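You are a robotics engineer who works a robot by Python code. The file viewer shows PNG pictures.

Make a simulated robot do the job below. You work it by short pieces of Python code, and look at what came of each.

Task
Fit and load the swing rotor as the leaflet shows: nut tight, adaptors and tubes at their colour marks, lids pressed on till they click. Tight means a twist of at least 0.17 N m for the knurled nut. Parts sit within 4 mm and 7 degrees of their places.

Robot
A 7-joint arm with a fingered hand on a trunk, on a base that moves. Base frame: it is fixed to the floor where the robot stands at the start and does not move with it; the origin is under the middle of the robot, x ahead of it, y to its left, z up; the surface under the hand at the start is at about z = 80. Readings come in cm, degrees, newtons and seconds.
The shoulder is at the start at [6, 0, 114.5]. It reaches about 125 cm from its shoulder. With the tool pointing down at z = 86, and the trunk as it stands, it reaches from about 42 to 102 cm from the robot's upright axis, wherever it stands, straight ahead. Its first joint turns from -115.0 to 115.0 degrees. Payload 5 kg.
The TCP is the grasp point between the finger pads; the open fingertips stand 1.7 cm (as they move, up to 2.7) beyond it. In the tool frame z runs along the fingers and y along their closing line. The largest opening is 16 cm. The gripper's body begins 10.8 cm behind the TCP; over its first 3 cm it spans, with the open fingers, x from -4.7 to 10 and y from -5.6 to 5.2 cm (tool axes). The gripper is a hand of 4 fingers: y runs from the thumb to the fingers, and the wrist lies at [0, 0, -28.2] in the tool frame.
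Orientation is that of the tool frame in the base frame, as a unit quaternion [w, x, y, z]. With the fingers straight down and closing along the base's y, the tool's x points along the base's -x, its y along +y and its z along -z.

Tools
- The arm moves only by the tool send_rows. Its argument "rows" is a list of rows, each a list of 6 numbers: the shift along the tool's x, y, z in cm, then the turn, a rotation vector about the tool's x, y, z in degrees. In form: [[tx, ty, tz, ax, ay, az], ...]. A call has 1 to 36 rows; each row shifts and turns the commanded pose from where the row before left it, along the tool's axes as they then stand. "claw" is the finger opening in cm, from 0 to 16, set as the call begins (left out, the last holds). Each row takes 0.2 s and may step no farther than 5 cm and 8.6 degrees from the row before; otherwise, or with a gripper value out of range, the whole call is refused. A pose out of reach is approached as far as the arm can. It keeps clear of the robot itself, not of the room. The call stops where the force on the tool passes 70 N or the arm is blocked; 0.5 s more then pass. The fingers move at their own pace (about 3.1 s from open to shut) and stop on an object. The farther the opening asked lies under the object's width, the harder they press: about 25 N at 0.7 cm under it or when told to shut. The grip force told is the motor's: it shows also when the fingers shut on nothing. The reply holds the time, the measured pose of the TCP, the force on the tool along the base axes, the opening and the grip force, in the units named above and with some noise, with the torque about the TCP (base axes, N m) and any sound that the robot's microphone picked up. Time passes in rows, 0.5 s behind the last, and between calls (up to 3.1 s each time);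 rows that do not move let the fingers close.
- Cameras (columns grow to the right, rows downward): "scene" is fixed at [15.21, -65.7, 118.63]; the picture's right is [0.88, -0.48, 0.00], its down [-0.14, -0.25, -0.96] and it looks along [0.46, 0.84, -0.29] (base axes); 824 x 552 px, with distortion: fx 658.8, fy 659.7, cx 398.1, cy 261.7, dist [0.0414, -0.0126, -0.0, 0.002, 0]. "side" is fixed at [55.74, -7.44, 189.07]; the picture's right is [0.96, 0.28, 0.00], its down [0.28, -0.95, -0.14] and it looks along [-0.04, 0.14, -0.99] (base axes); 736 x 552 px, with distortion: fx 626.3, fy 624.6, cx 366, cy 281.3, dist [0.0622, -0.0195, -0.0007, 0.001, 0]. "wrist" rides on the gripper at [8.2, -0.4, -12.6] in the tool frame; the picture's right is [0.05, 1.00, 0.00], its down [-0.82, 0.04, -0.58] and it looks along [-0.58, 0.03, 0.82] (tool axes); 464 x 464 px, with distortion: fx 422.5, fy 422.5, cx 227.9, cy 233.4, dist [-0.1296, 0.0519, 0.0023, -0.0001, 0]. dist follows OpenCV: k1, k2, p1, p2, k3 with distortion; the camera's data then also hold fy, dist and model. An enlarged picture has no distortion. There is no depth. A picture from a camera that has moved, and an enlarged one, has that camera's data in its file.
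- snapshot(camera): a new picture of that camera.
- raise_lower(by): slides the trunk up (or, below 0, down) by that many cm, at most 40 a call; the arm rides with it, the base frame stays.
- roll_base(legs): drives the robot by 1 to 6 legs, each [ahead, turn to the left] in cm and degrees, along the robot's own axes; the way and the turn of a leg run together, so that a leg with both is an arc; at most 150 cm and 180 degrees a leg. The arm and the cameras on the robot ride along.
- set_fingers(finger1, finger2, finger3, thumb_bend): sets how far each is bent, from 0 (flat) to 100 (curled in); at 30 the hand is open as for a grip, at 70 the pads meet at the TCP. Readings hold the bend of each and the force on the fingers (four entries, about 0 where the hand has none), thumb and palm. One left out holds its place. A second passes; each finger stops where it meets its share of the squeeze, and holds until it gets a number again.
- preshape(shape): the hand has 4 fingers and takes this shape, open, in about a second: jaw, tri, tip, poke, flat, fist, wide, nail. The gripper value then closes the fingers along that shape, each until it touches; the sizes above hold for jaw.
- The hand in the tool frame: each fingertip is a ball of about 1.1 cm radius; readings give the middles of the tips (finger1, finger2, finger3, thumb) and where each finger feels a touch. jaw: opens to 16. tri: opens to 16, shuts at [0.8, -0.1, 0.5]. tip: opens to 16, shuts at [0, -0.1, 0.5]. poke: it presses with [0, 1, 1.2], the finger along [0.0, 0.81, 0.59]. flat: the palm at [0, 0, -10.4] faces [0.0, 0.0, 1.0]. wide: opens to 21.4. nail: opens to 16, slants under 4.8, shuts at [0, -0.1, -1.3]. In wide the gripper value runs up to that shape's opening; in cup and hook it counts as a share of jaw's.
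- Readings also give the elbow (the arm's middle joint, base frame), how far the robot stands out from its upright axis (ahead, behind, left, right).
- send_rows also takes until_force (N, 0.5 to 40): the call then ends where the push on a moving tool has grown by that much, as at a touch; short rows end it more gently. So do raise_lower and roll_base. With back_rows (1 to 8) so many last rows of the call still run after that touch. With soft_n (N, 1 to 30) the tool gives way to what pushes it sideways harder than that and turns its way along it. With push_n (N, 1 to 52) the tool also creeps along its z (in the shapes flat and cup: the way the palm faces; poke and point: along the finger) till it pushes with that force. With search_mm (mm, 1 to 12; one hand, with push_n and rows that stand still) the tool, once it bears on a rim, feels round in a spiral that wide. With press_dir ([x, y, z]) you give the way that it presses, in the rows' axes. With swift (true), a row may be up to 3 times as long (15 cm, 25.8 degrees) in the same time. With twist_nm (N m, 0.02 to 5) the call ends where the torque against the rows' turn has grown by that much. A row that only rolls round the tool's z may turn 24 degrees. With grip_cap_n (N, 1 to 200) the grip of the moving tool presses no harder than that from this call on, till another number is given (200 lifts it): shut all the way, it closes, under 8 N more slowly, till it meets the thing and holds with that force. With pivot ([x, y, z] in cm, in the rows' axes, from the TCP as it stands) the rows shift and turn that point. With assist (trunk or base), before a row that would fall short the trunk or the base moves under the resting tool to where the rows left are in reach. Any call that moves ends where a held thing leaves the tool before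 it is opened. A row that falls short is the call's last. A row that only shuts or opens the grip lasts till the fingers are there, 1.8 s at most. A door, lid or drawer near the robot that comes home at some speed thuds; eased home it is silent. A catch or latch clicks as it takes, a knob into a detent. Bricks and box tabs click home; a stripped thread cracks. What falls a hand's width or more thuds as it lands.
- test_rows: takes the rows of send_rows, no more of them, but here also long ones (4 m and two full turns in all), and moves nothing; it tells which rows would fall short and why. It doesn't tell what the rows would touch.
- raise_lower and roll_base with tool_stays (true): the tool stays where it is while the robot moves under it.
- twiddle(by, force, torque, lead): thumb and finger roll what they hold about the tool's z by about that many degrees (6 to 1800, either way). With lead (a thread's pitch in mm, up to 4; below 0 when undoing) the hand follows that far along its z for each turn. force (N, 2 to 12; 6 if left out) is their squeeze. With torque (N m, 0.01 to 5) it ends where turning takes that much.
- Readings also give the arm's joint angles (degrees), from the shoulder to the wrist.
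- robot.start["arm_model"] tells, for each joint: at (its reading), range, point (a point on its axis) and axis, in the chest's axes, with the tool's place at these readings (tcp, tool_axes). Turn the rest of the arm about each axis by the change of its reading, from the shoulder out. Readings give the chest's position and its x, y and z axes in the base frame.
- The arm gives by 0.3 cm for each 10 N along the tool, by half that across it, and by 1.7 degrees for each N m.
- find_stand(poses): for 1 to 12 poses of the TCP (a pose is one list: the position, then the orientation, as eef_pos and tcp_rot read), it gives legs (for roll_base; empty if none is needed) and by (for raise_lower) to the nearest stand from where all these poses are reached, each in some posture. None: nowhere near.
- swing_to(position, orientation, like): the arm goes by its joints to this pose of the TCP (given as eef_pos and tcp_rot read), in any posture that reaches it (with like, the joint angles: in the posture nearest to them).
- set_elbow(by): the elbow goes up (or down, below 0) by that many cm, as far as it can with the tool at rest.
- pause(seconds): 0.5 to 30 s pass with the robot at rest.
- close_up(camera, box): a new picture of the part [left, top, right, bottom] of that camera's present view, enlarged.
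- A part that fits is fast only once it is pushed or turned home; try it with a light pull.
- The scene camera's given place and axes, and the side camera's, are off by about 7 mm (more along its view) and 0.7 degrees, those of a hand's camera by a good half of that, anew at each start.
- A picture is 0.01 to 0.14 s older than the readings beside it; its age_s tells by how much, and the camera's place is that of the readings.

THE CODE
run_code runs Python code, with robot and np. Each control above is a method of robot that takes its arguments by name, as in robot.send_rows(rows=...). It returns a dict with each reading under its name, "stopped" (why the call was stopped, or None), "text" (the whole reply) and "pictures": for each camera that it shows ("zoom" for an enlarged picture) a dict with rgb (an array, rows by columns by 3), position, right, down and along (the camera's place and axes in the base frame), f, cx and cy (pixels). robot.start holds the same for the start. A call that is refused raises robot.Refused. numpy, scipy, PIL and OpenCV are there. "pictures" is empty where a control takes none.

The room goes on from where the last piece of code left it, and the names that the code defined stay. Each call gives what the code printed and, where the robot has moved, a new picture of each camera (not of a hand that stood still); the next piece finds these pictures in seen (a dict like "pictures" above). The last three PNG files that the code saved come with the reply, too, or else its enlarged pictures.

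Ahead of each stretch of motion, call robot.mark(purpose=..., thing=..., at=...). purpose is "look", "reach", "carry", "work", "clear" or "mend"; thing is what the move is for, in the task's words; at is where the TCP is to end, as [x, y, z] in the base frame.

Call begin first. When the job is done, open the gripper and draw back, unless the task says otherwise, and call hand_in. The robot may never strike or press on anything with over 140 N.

Request:
begin()

```text
The code runs in /workdir/runs/start0.
time_s: 0.0
eef_pos: [61.78, 23.09, 116.49]
tcp_rot: [0.0, 0.0, 1.0, 0.001]
ft_force: [-0.1, -0.5, -0.2]
ft_torque: [0.03, 0.0, -0.02]
finger_gap: 15.98
grip_force: 0.0
shape: jaw
bend: [30.0, 30.0, 30.0, 30.0]
finger forces: [0.0, 0.1, 0.1, 0.0, 0.0, 0.1]
fingertips: [[2.92, 8.98, 0.75], [-0.07, 9.02, 0.63], [-3.03, 8.99, 0.72], [-0.06, -9.23, 0.4]]
joint angles: [-1.5, 16.5, 25.4, 101.5, -7.9, 63.7, -60.6]
elbow: [23.91, 2.36, 161.28]
trunk travel left (down, up): [-50.0, 49.0]
robot x, y, heading: [0.0, -0.04, 0.1]
stands out: [68.2, 31.0, 35.0, 35.0]
chest position: [0.03, 0.04, 114.56]
chest axes: [[1.0, 0.0, -0.0001], [0.0, 1.0, -0.0001], [0.0001, 0.0001, 1.0]]
at 0 s; pictures: scene, wrist, side
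```

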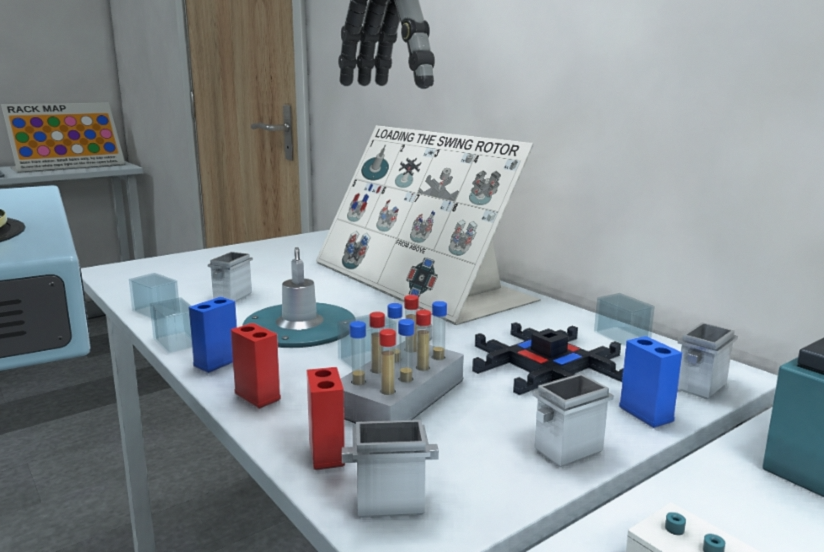

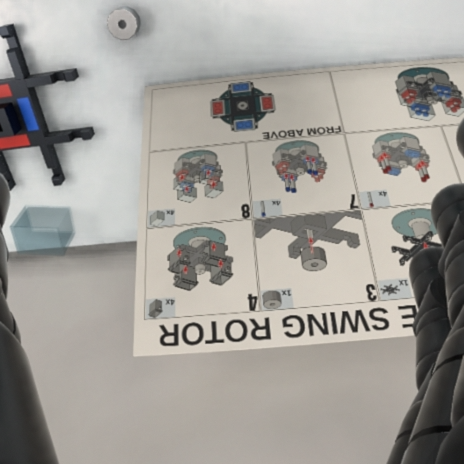

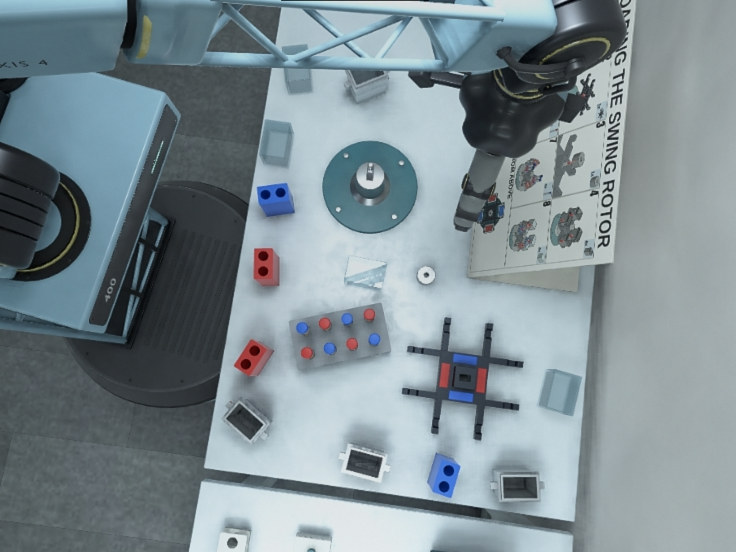

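```python
from PIL import Image
import cv2, json
print(robot.start.keys())
print(robot.start['arm_model'])
for k,v in robot.start['pictures'].items():
    print(k,{a:(b if a!='rgb' else b.shape) for a,b in v.items()})
r=robot.close_up(camera='scene',box=[310,115,545,330])
Image.fromarray(r['pictures']['zoom']['rgb']).save('a.png')
print({a:(b if a!='rgb' else b.shape) for a,b in r['pictures']['zoom'].items()})
r=robot.close_up(camera='wrist',box=[130,60,464,370])
Image.fromarray(r['pictures']['zoom']['rgb'][::-1,::-1]).save('b.png')
print(r['pictures']['zoom']['rgb'].shape)
```

```text
dict_keys(['stopped', 'text', 'time_s', 'eef_pos', 'tcp_rot', 'ft_force', 'ft_torque', 'finger_gap', 'grip_force', 'shape', 'bend', 'finger forces', 'fingertips', 'joint angles', 'elbow', 'trunk travel left (down, up)', 'robot x, y, heading', 'stands out', 'chest position', 'chest axes', 'pictures', 'arm_model'])
{'at': [-1.48, 16.5, 25.39, 101.53, -7.85, 63.71, -60.56], 'range': [[-112.0, 112.0], [-18.0, 155.0], [-147.0, 147.0], [2.0, 147.0], [-164.0, 164.0], [-115.0, 115.0], [-172.0, 172.0]], 'point': [[5.99, -0.01, -9.99], [5.99, -0.01, 0.01], [10.24, 0.09, 14.37], [23.85, 2.29, 46.77], [37.31, 9.21, 44.07], [61.78, 23.01, 30.19], [61.78, 23.01, 23.19]], 'axis': [[0.0001, 0.0001, -1.0], [-0.0258, 0.9997, 0.0001], [0.2838, 0.0072, 0.9588], [-0.4343, 0.8925, 0.1219], [0.7809, 0.4405, -0.4429], [-0.4916, 0.8708, -0.0007], [0.0004, -0.0006, -1.0]], 'slides': [False, False, False, False, False, False, False], 'tcp': [61.79, 22.99, 2.02], 'tool_axes': [[-1.0, -0.0001, -0.0004], [-0.0001, 1.0, -0.0006], [0.0004, -0.0006, -1.0]]}
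scene {'position': array([ 15.21, -65.7 , 118.63]), 'right': array([ 0.8784, -0.4779,  0.    ]), 'down': array([-0.137 , -0.2519, -0.958 ]), 'along': array([ 0.4579,  0.8415, -0.2867]), 'f': 658.8, 'cx': 398.1, 'cy': 261.7, 'fy': 659.7, 'dist': array([ 0.0414, -0.0126, -0.    ,  0.002 ,  0.    ]), 'model': 'radial', 'age_s': 0.046, 'rgb': (552, 824, 3)}
wrist {'position': array([ 53.55,  22.55, 128.98]), 'right': array([-0.052 ,  0.9987, -0.0015]), 'down': array([0.8152, 0.0432, 0.5776]), 'along': array([ 0.5769,  0.0287, -0.8164]), 'f': 422.5, 'cx': 227.9, 'cy': 233.4, 'fy': 422.5, 'dist': array([-1.296e-01,  5.190e-02,  2.300e-03, -1.000e-04,  0.000e+00]), 'model': 'radial', 'age_s': 0.026, 'rgb': (464, 464, 3)}
side {'position': array([ 55.74,  -7.44, 189.07]), 'right': array([0.9606, 0.2779, 0.    ]), 'down': array([ 0.275 , -0.9506, -0.144 ]), 'along': array([-0.04  ,  0.1383, -0.9896]), 'f': 626.3, 'cx': 366.0, 'cy': 281.3, 'fy': 624.6, 'dist': array([ 0.0622, -0.0195, -0.0007,  0.001 ,  0.    ]), 'model': 'radial', 'age_s': 0.04, 'rgb': (552, 736, 3)}
{'position': array([ 15.21, -65.7 , 118.63]), 'right': array([ 0.8784, -0.4779,  0.    ]), 'down': array([-0.137 , -0.2519, -0.958 ]), 'along': array([ 0.4579,  0.8415, -0.2867]), 'f': 1688.5, 'cx': 337.2, 'cy': 374.5, 'age_s': 0.046, 'rgb': (549, 824, 3)}
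(464, 464, 3)
at 0 s; pictures: a.png, b.png
```

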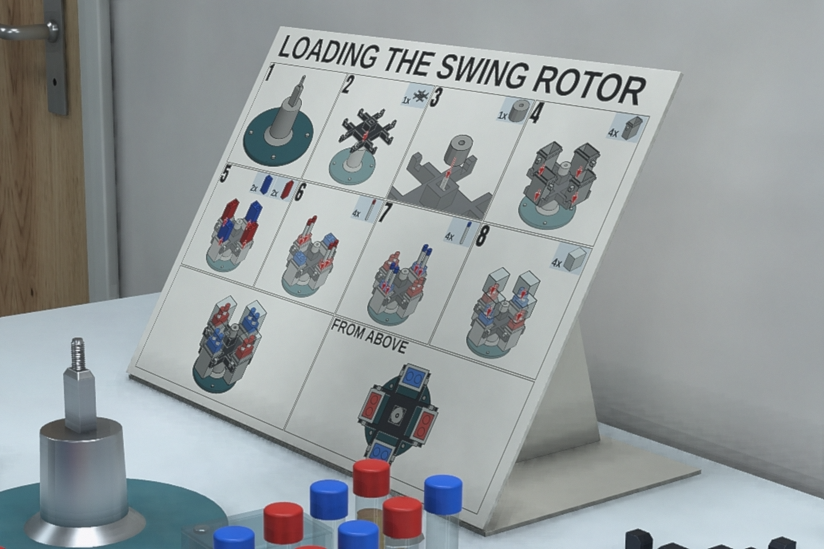

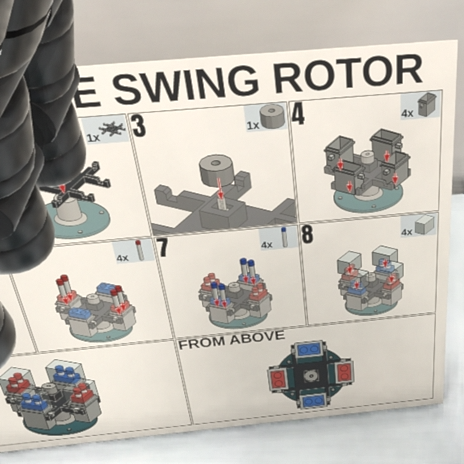

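```python
def zoom(cam,box,name=None,flip=False):
    r=robot.close_up(camera=cam,box=[int(round(b)) for b in box])
    p=r['pictures']['zoom']
    if name:
        im=p['rgb']
        if flip: im=im[::-1,::-1]
        Image.fromarray(im).save(name)
    return p
def montage(ims,name,cols=2):
    h=max(i.shape[0] for i in ims); w=max(i.shape[1] for i in ims)
    rows=(len(ims)+cols-1)//cols
    M=np.zeros((rows*h,cols*w,3),np.uint8)
    for k,i in enumerate(ims):
        M[(k//cols)*h:(k//cols)*h+i.shape[0],(k%cols)*w:(k%cols)*w+i.shape[1]]=i
    Image.fromarray(M).save(name)
ims=[zoom('wrist',b)['rgb'][::-1,::-1] for b in [[250,205,380,320],[140,215,260,325],[360,125,464,225],[250,130,360,230],[145,135,255,235],[195,70,295,150]]]
montage(ims,'a.png',3)
ims=[zoom('scene',b)['rgb'] for b in [[350,135,440,195],[330,180,420,275]]]
montage(ims,'b.png',2)
zoom('wrist',[375,55,464,135],'c.png',True)
```

```text
at 0 s; pictures: a.png, b.png, c.png
```

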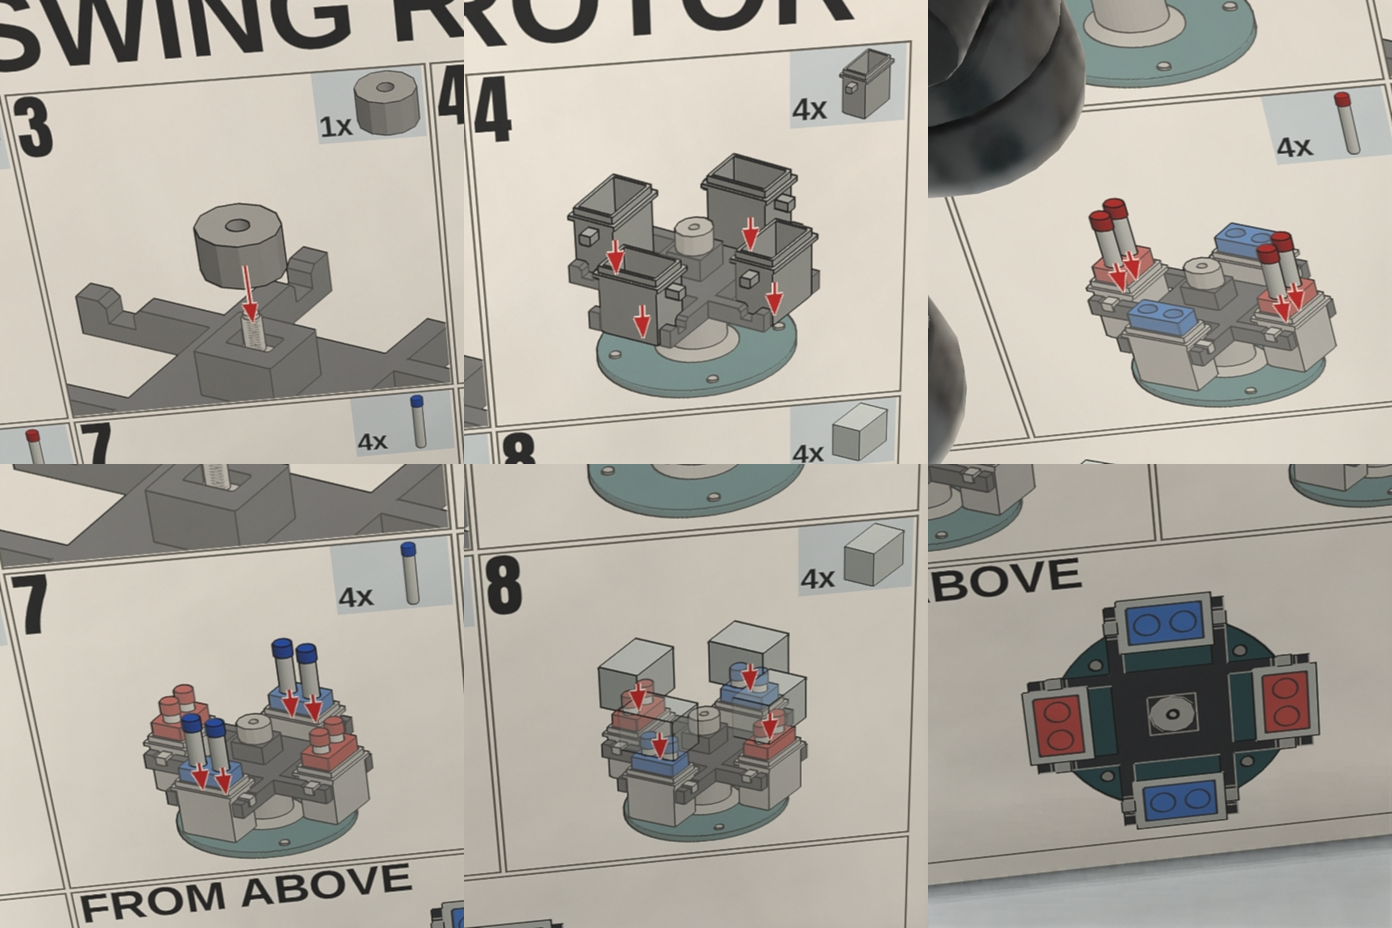

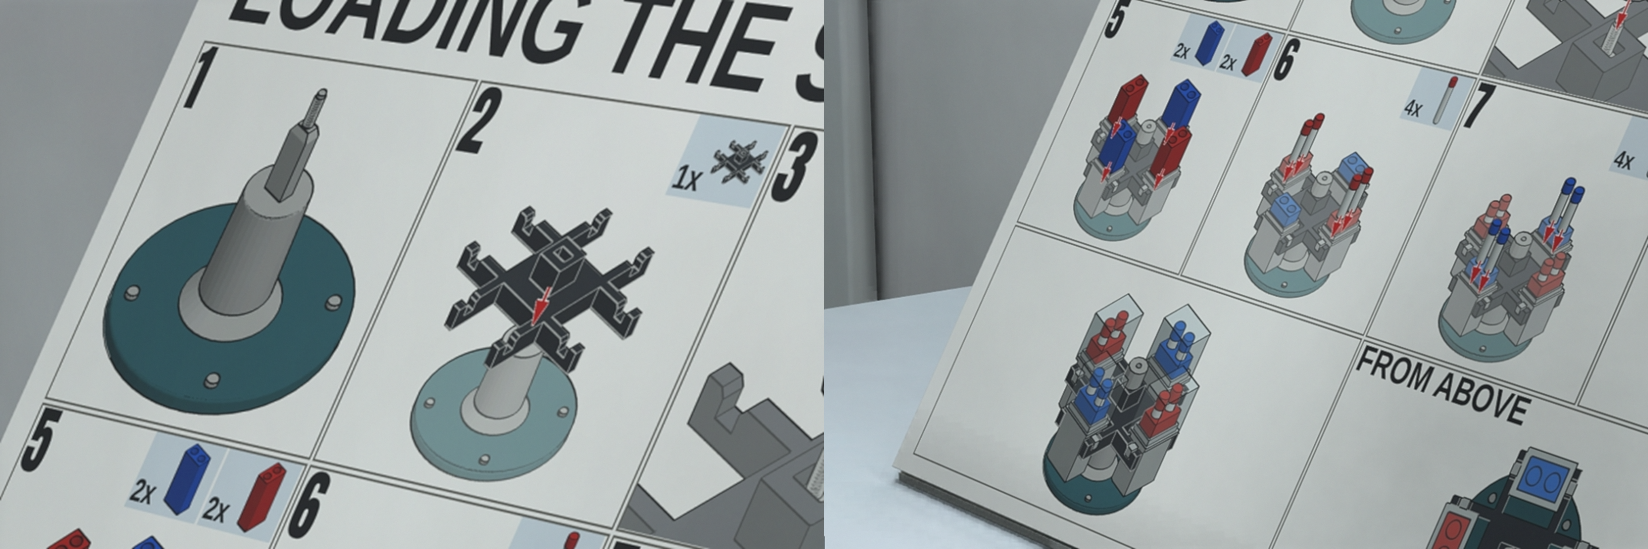

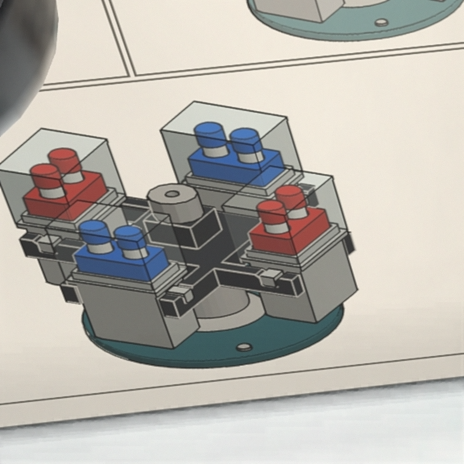

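```python
Z={}
Z['side_rotor']=zoom('side',[385,310,545,445],'a.png')
Z['side_spin']=zoom('side',[310,130,470,300],'b.png')
Z['side_rack']=zoom('side',[215,290,405,450],'c.png')
```

```text
at 0 s; pictures: a.png, b.png, c.png
```

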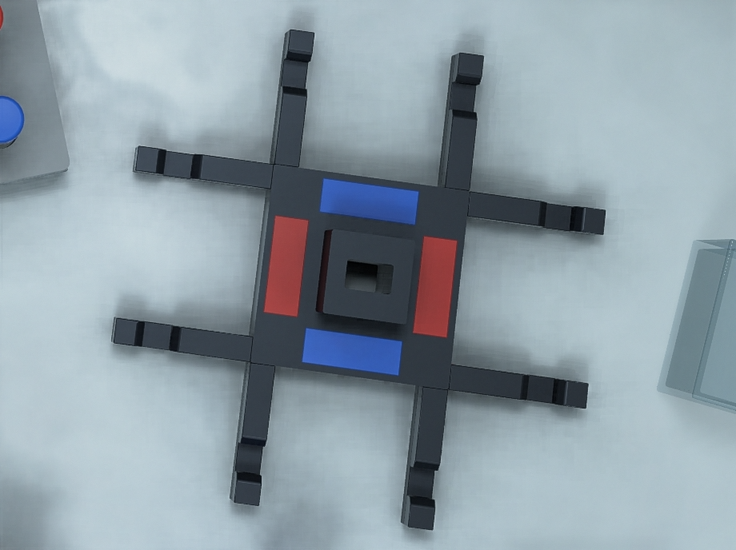

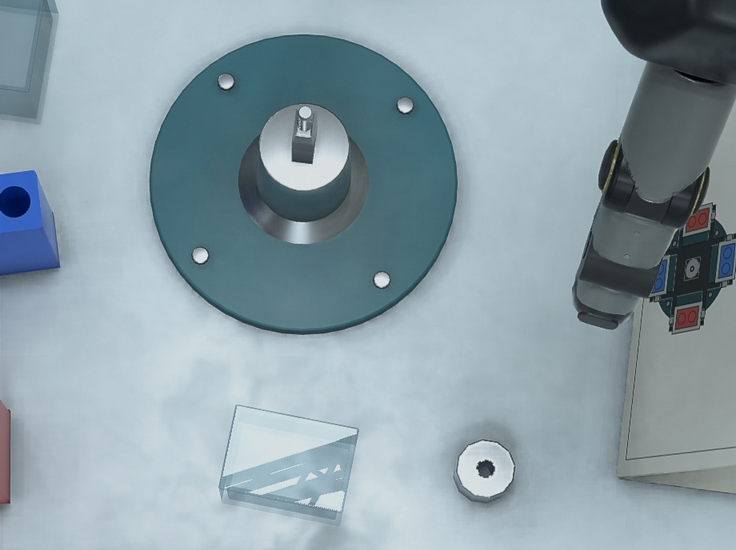

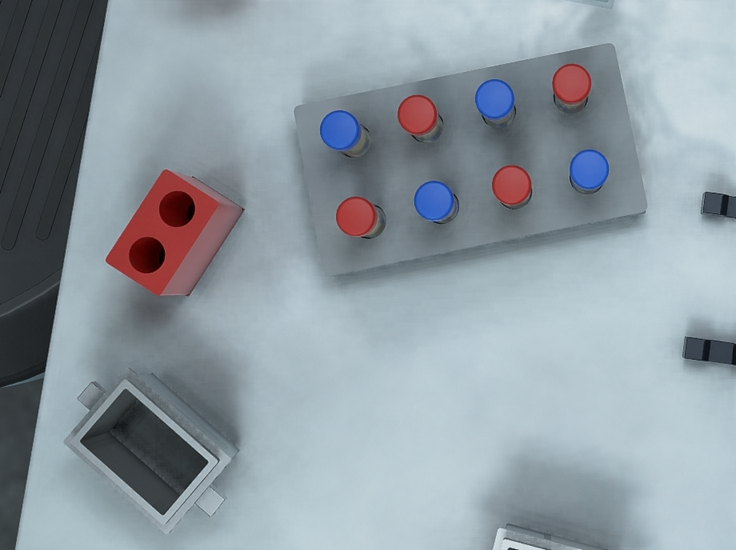

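```python
Z['sc_rotor']=zoom('scene',[460,305,640,405],'a.png')
Z['sc_spin']=zoom('scene',[205,235,375,355],'b.png')
Z['sc_rack']=zoom('scene',[290,285,490,425],'c.png')
```

```text
at 0 s; pictures: a.png, b.png, c.png
```

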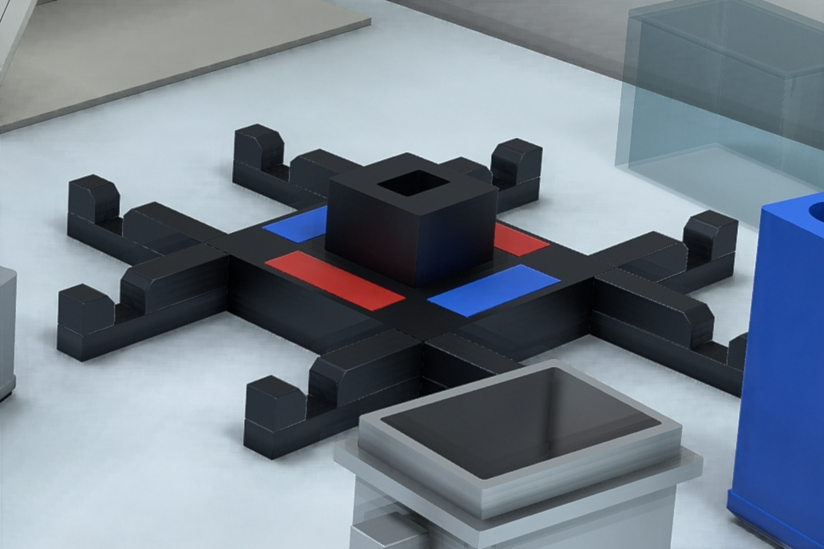

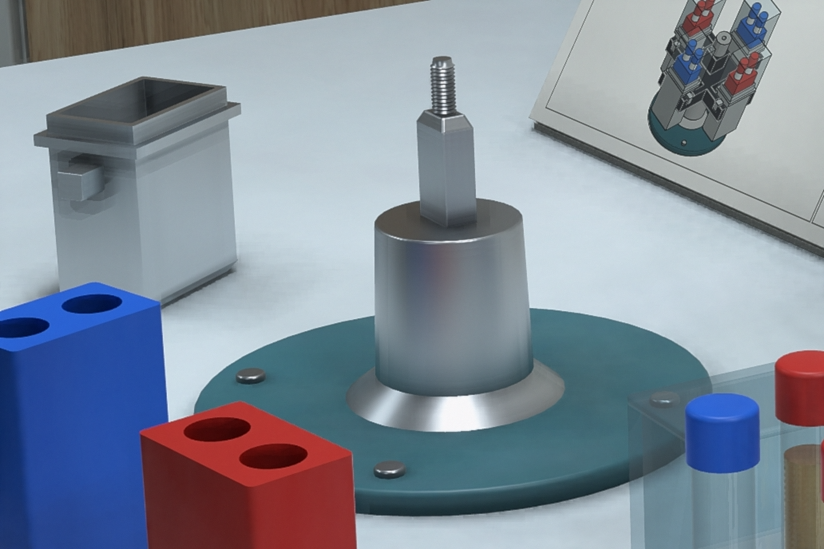

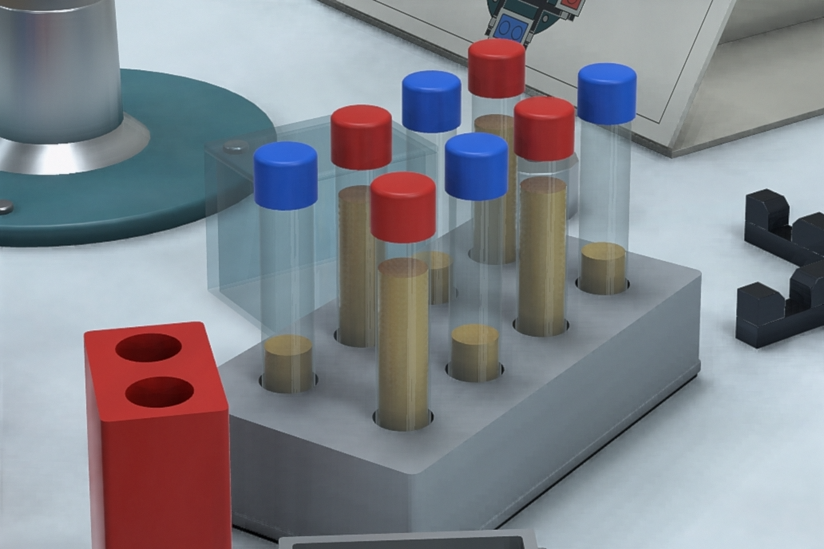

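```python
Z['side_b23']=zoom('side',[325,420,555,520],'a.png')
Z['side_top']=zoom('side',[245,35,405,225],'b.png')
Z['sc_left']=zoom('scene',[120,240,300,410],'c.png')
```

```text
at 0 s; pictures: a.png, b.png, c.png
```

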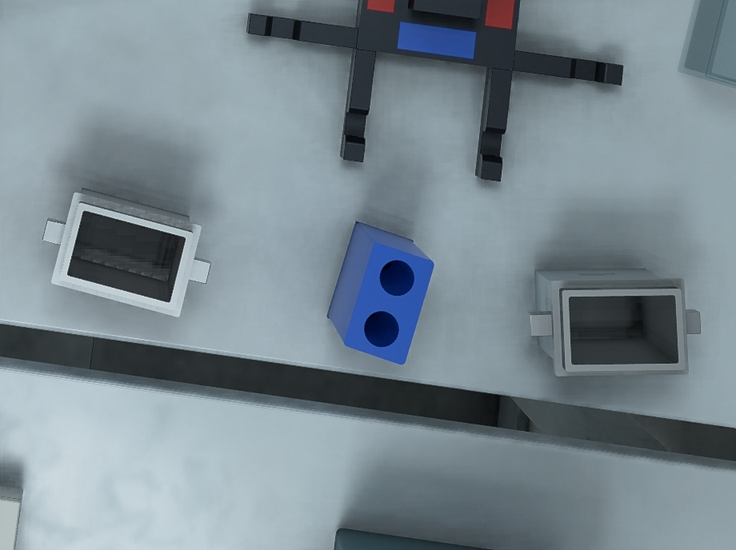

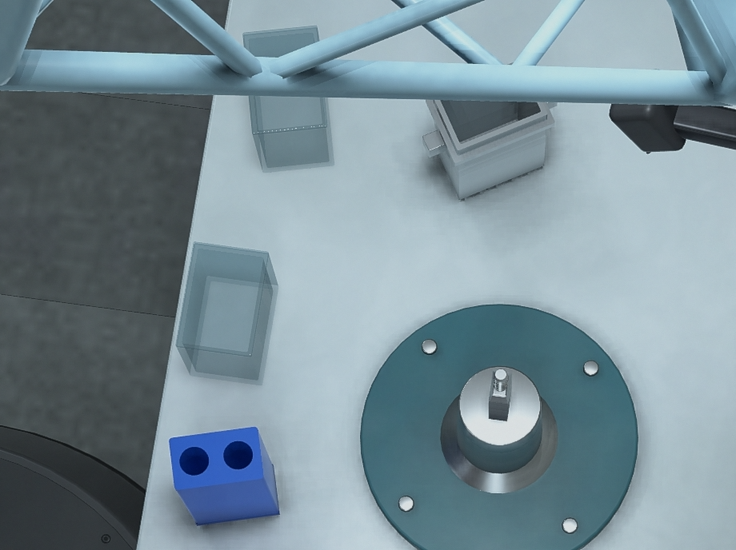

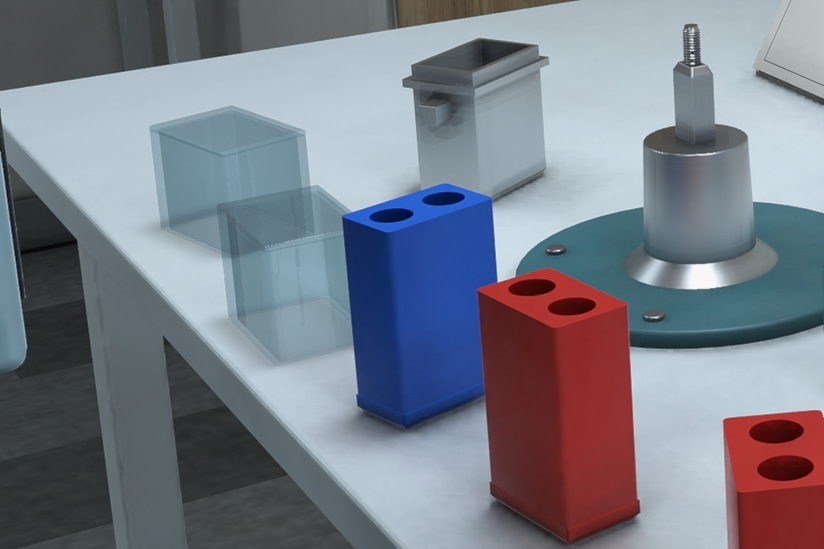

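```python
Z['sc_b1']=zoom('scene',[295,360,460,525],'a.png')
Z['sc_b2']=zoom('scene',[520,360,690,475],'b.png')
Z['sc_b3']=zoom('scene',[585,285,745,400],'c.png')
```

```text
at 0 s; pictures: a.png, b.png, c.png
```

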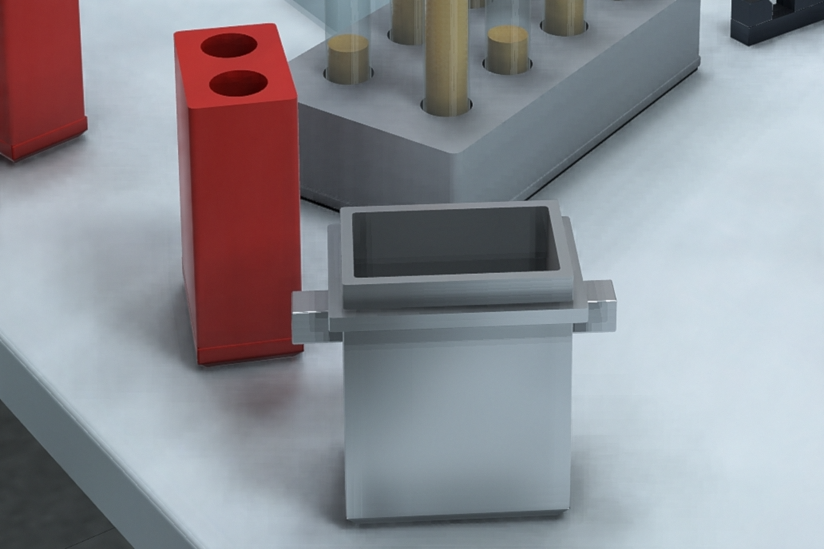

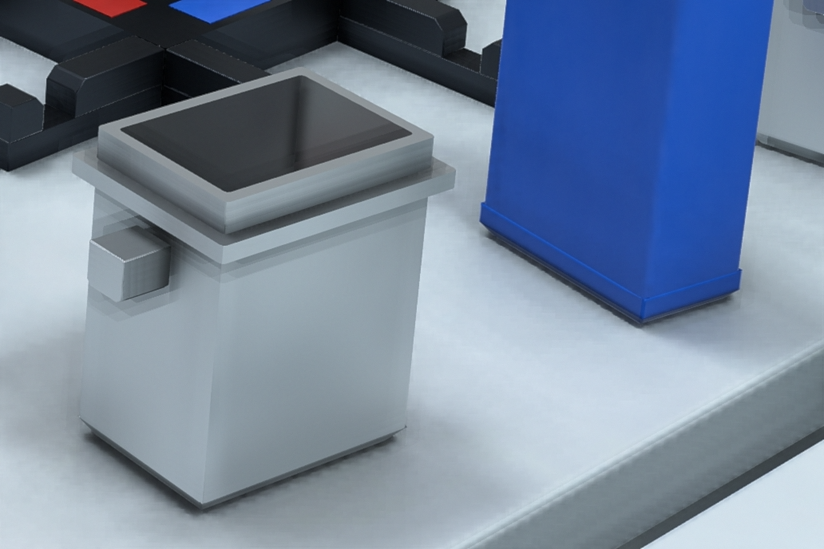

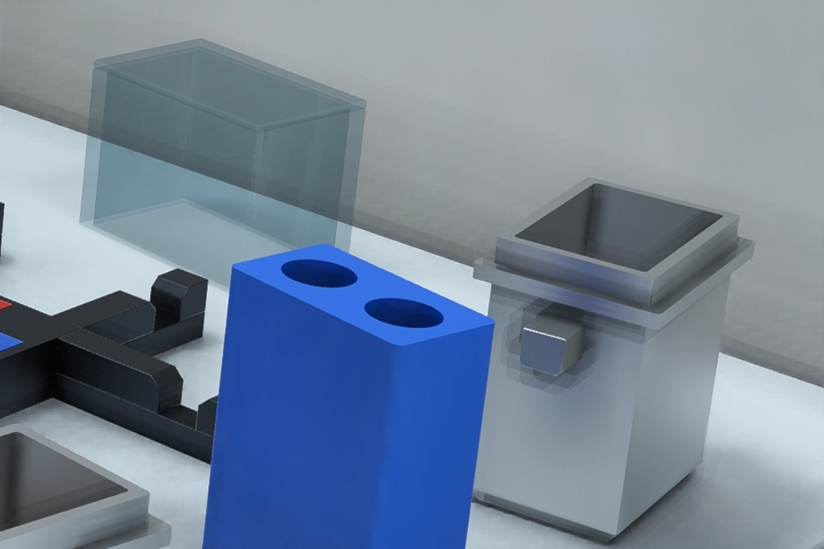

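```python
from scipy.spatial.transform import Rotation as Rot
from scipy.optimize import least_squares
np.set_printoptions(precision=2,suppress=True,linewidth=160)
for k in Z: Z[k]['cam']='side' if k.startswith('side') else 'scene'
S0=robot.start['pictures']
for k in S0: S0[k]['cam']=k
CAL={'scene':np.zeros(6),'side':np.zeros(6),'wrist':np.zeros(6)}
def camRT(p,cal=None):
    cal=CAL if cal is None else cal
    R=np.array([p['right'],p['down'],p['along']],float).T
    U,_,Vt=np.linalg.svd(R); R=U@Vt
    c=cal[p['cam']]
    return R@Rot.from_rotvec(np.radians(c[3:6])).as_matrix(), np.array(p['position'],float)+R@c[:3]
def proj(p,X,cal=None):
    R,t=camRT(p,cal)
    Y=(np.atleast_2d(np.array(X,float))-t)@R
    x=Y[:,0]/Y[:,2]; y=Y[:,1]/Y[:,2]
    if 'dist' in p and p['dist'] is not None:
        k1,k2,p1,p2,k3=p['dist']; r2=x*x+y*y; d=1+k1*r2+k2*r2*r2+k3*r2**3
        x,y=x*d+2*p1*x*y+p2*(r2+2*x*x), y*d+p1*(r2+2*y*y)+2*p2*x*y
    return np.stack([p['f']*x+p['cx'],p.get('fy',p['f'])*y+p['cy']],1)
def ray(p,uv,cal=None):
    R,t=camRT(p,cal)
    K=np.array([[p['f'],0,p['cx']],[0,p.get('fy',p['f']),p['cy']],[0,0,1]])
    n=cv2.undistortPoints(np.array([[uv]],float),K,np.array(p['dist']) if 'dist' in p else None)[0,0]
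    d=R@np.array([n[0],n[1],1.]); return t,d/np.linalg.norm(d)
def onz(p,uv,z):
    t,d=ray(p,uv); return t+d*(z-t[2])/d[2]
def tri(obs):
    A=np.zeros((3,3));b=np.zeros(3);rs=[ray(p,uv) for p,uv in obs]
    for t,d in rs:
        M=np.eye(3)-np.outer(d,d);A+=M;b+=M@t
    X=np.linalg.solve(A,b)
    return X,[float(np.round(np.linalg.norm(np.cross(X-t,d)),2)) for t,d in rs]
PT={
 'spin_top':[('side_spin',(305,112)),('sc_spin',(442,59))],
 'bolt_sw':[('side_spin',(200.5,255.5)),('sc_spin',(389,467))],
 'bolt_nw':[('side_spin',(226,81.5)),('sc_spin',(250,374))],
 'bolt_se':[('side_spin',(382,279.5)),('sc_spin',(664,398))],
 'rot_hub':[('side_rotor',(369,277)),('sc_rotor',(413,183))],
 'tb1':[('side_rack',(340,130)),('sc_rack',(285,151))],
 'tr1':[('side_rack',(417,114)),('sc_rack',(361,113))],
 'tb2':[('side_rack',(494,98)),('sc_rack',(431,78))],
 'tr2':[('side_rack',(571,82)),('sc_rack',(496,46))],
 'tr3':[('side_rack',(356,216)),('sc_rack',(403,182))],
 'tb3':[('side_rack',(433,200)),('sc_rack',(476,142))],
 'tr4':[('side_rack',(511,185)),('sc_rack',(545,105))],
 'tb4':[('side_rack',(589,169)),('sc_rack',(607,71))],
 'aR2a':[('side_rack',(177,208)),('sc_rack',(149,347))],
 'aR2b':[('side_rack',(146.5,255)),('sc_rack',(159,391))],
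 'aB2a':[('side_b23',(396.5,277.5)),('sc_b3',(319,273))],
 'aB2b':[('side_b23',(381.5,328.5)),('sc_b3',(404,312))],
 'aB1a':[('side_top',(194,461)),('sc_left',(391,216))],
 'aB1b':[('side_top',(238,455)),('sc_left',(443,199))],
}
for k,o in PT.items():
    print(k,*tri([(Z[a],uv) for a,uv in o]))
for k in Z: print(k,Z[k]['f'],Z[k]['cx'],Z[k]['cy'])
```

```text
spin_top [47.19 24.42 92.48] [0.1, 0.1]
bolt_sw [42.91 18.75 81.18] [0.16, 0.16]
bolt_nw [41.45 28.64 81.15] [0.16, 0.16]
bolt_se [52.88 20.21 81.09] [0.09, 0.09]
rot_hub [71.75 -3.8  84.1 ] [0.07, 0.07]
tb1 [44.08 -3.51 90.97] [0.14, 0.14]
tr1 [47.28 -1.86 90.97] [0.1, 0.1]
tb2 [50.47 -0.2  90.96] [0.06, 0.06]
tr2 [53.66  1.46 90.93] [0.03, 0.03]
tr3 [45.95 -7.04 90.95] [0.1, 0.1]
tb3 [49.12 -5.41 90.95] [0.06, 0.06]
tr4 [52.35 -3.79 90.95] [0.03, 0.03]
tb4 [55.55 -2.11 90.92] [0.02, 0.02]
aR2a [37.63 -8.97 88.75] [0.15, 0.15]
aR2b [ 36.92 -11.41  88.78] [0.17, 0.17]
aB2a [ 72.26 -18.39  88.6 ] [0.17, 0.17]
aB2b [ 72.19 -20.89  88.61] [0.18, 0.18]
aB1a [31.51 15.98 88.74] [0.22, 0.22]
aB1b [33.81 17.01 88.73] [0.2, 0.2]
side_rotor 2555.3 -33.6 -117.0
side_spin 2029.4 290.5 489.5
side_rack 2157.8 560.1 -30.2
sc_rotor 3043.6 -285.1 -154.4
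sc_spin 3021.6 906.9 122.1
sc_rack 2595.4 444.0 -91.5
side_b23 2019.1 131.9 -330.2
side_top 1831.3 487.5 715.0
sc_left 2135.8 1019.5 70.2
sc_b1 2216.0 481.3 -329.8
sc_b2 3159.0 -570.3 -466.0
sc_b3 3165.9 -856.6 -110.4
at 0 s; pictures: none, as the robot has not moved
```

```python
import time,os
print(os.cpu_count())
def T(*o): return tri([(Z[a],uv) for a,uv in o])
print('bucket2 rim', T(('side_b23',(75,201)),('sc_b2',(99,127))), T(('side_b23',(62,281)),('sc_b2',(225,203))),T(('side_b23',(174,311)),('sc_b2',(433,134))),T(('side_b23',(193,231)),('sc_b2',(301,66))))
print('bucket2 flange', T(('side_b23',(52,283)),('sc_b2',(222,247))),T(('side_b23',(179,317)),('sc_b2',(456,168))))
print('table', onz(Z['sc_b2'],(204,511),80.0),onz(Z['sc_b2'],(83,432),80.0),onz(Z['sc_b2'],(404,436),80.0))
def up(p,k=2): return cv2.resize(p['rgb'],None,fx=k,fy=k,interpolation=cv2.INTER_CUBIC)
Z['side_sh']=zoom('side',[340,150,400,200]);Z['side_sh']['cam']='side'
Z['side_hub']=zoom('side',[435,352,495,402]);Z['side_hub']['cam']='side'
Z['sc_sh']=zoom('scene',[262,242,332,290]);Z['sc_sh']['cam']='scene'
Z['w_nut']=zoom('wrist',[90,0,160,60]);Z['w_nut']['cam']='wrist'
montage([Z[k]['rgb'] for k in ['side_sh','side_hub','sc_sh','w_nut']],'a.png')
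for k in ['side_sh','side_hub','sc_sh','w_nut']: print(Z[k]['f'],Z[k]['rgb'].shape)
Z['sc_hand']=zoom('scene',[320,0,460,95],'b.png');Z['sc_hand']['cam']='scene'
```

```text
2
bucket2 rim (array([ 56.37, -19.36,  87.48]), [0.14, 0.14]) (array([ 56.71, -23.08,  87.38]), [0.02, 0.02]) (array([ 62.41, -22.98,  87.46]), [0.08, 0.08]) (array([ 62.3 , -19.12,  87.4 ]), [0.12, 0.12])
bucket2 flange (array([ 56.31, -23.45,  86.68]), [0.03, 0.03]) (array([ 62.78, -23.31,  86.73]), [0.1, 0.1])
table [ 57.01 -22.86  80.  ] [ 56.71 -19.33  80.  ] [ 62.76 -22.8   80.  ]
6915.0 (550, 736, 3)
6892.6 (550, 736, 3)
7553.8 (549, 824, 3)
2592.3 (464, 464, 3)
at 0 s; pictures: a.png, b.png
```

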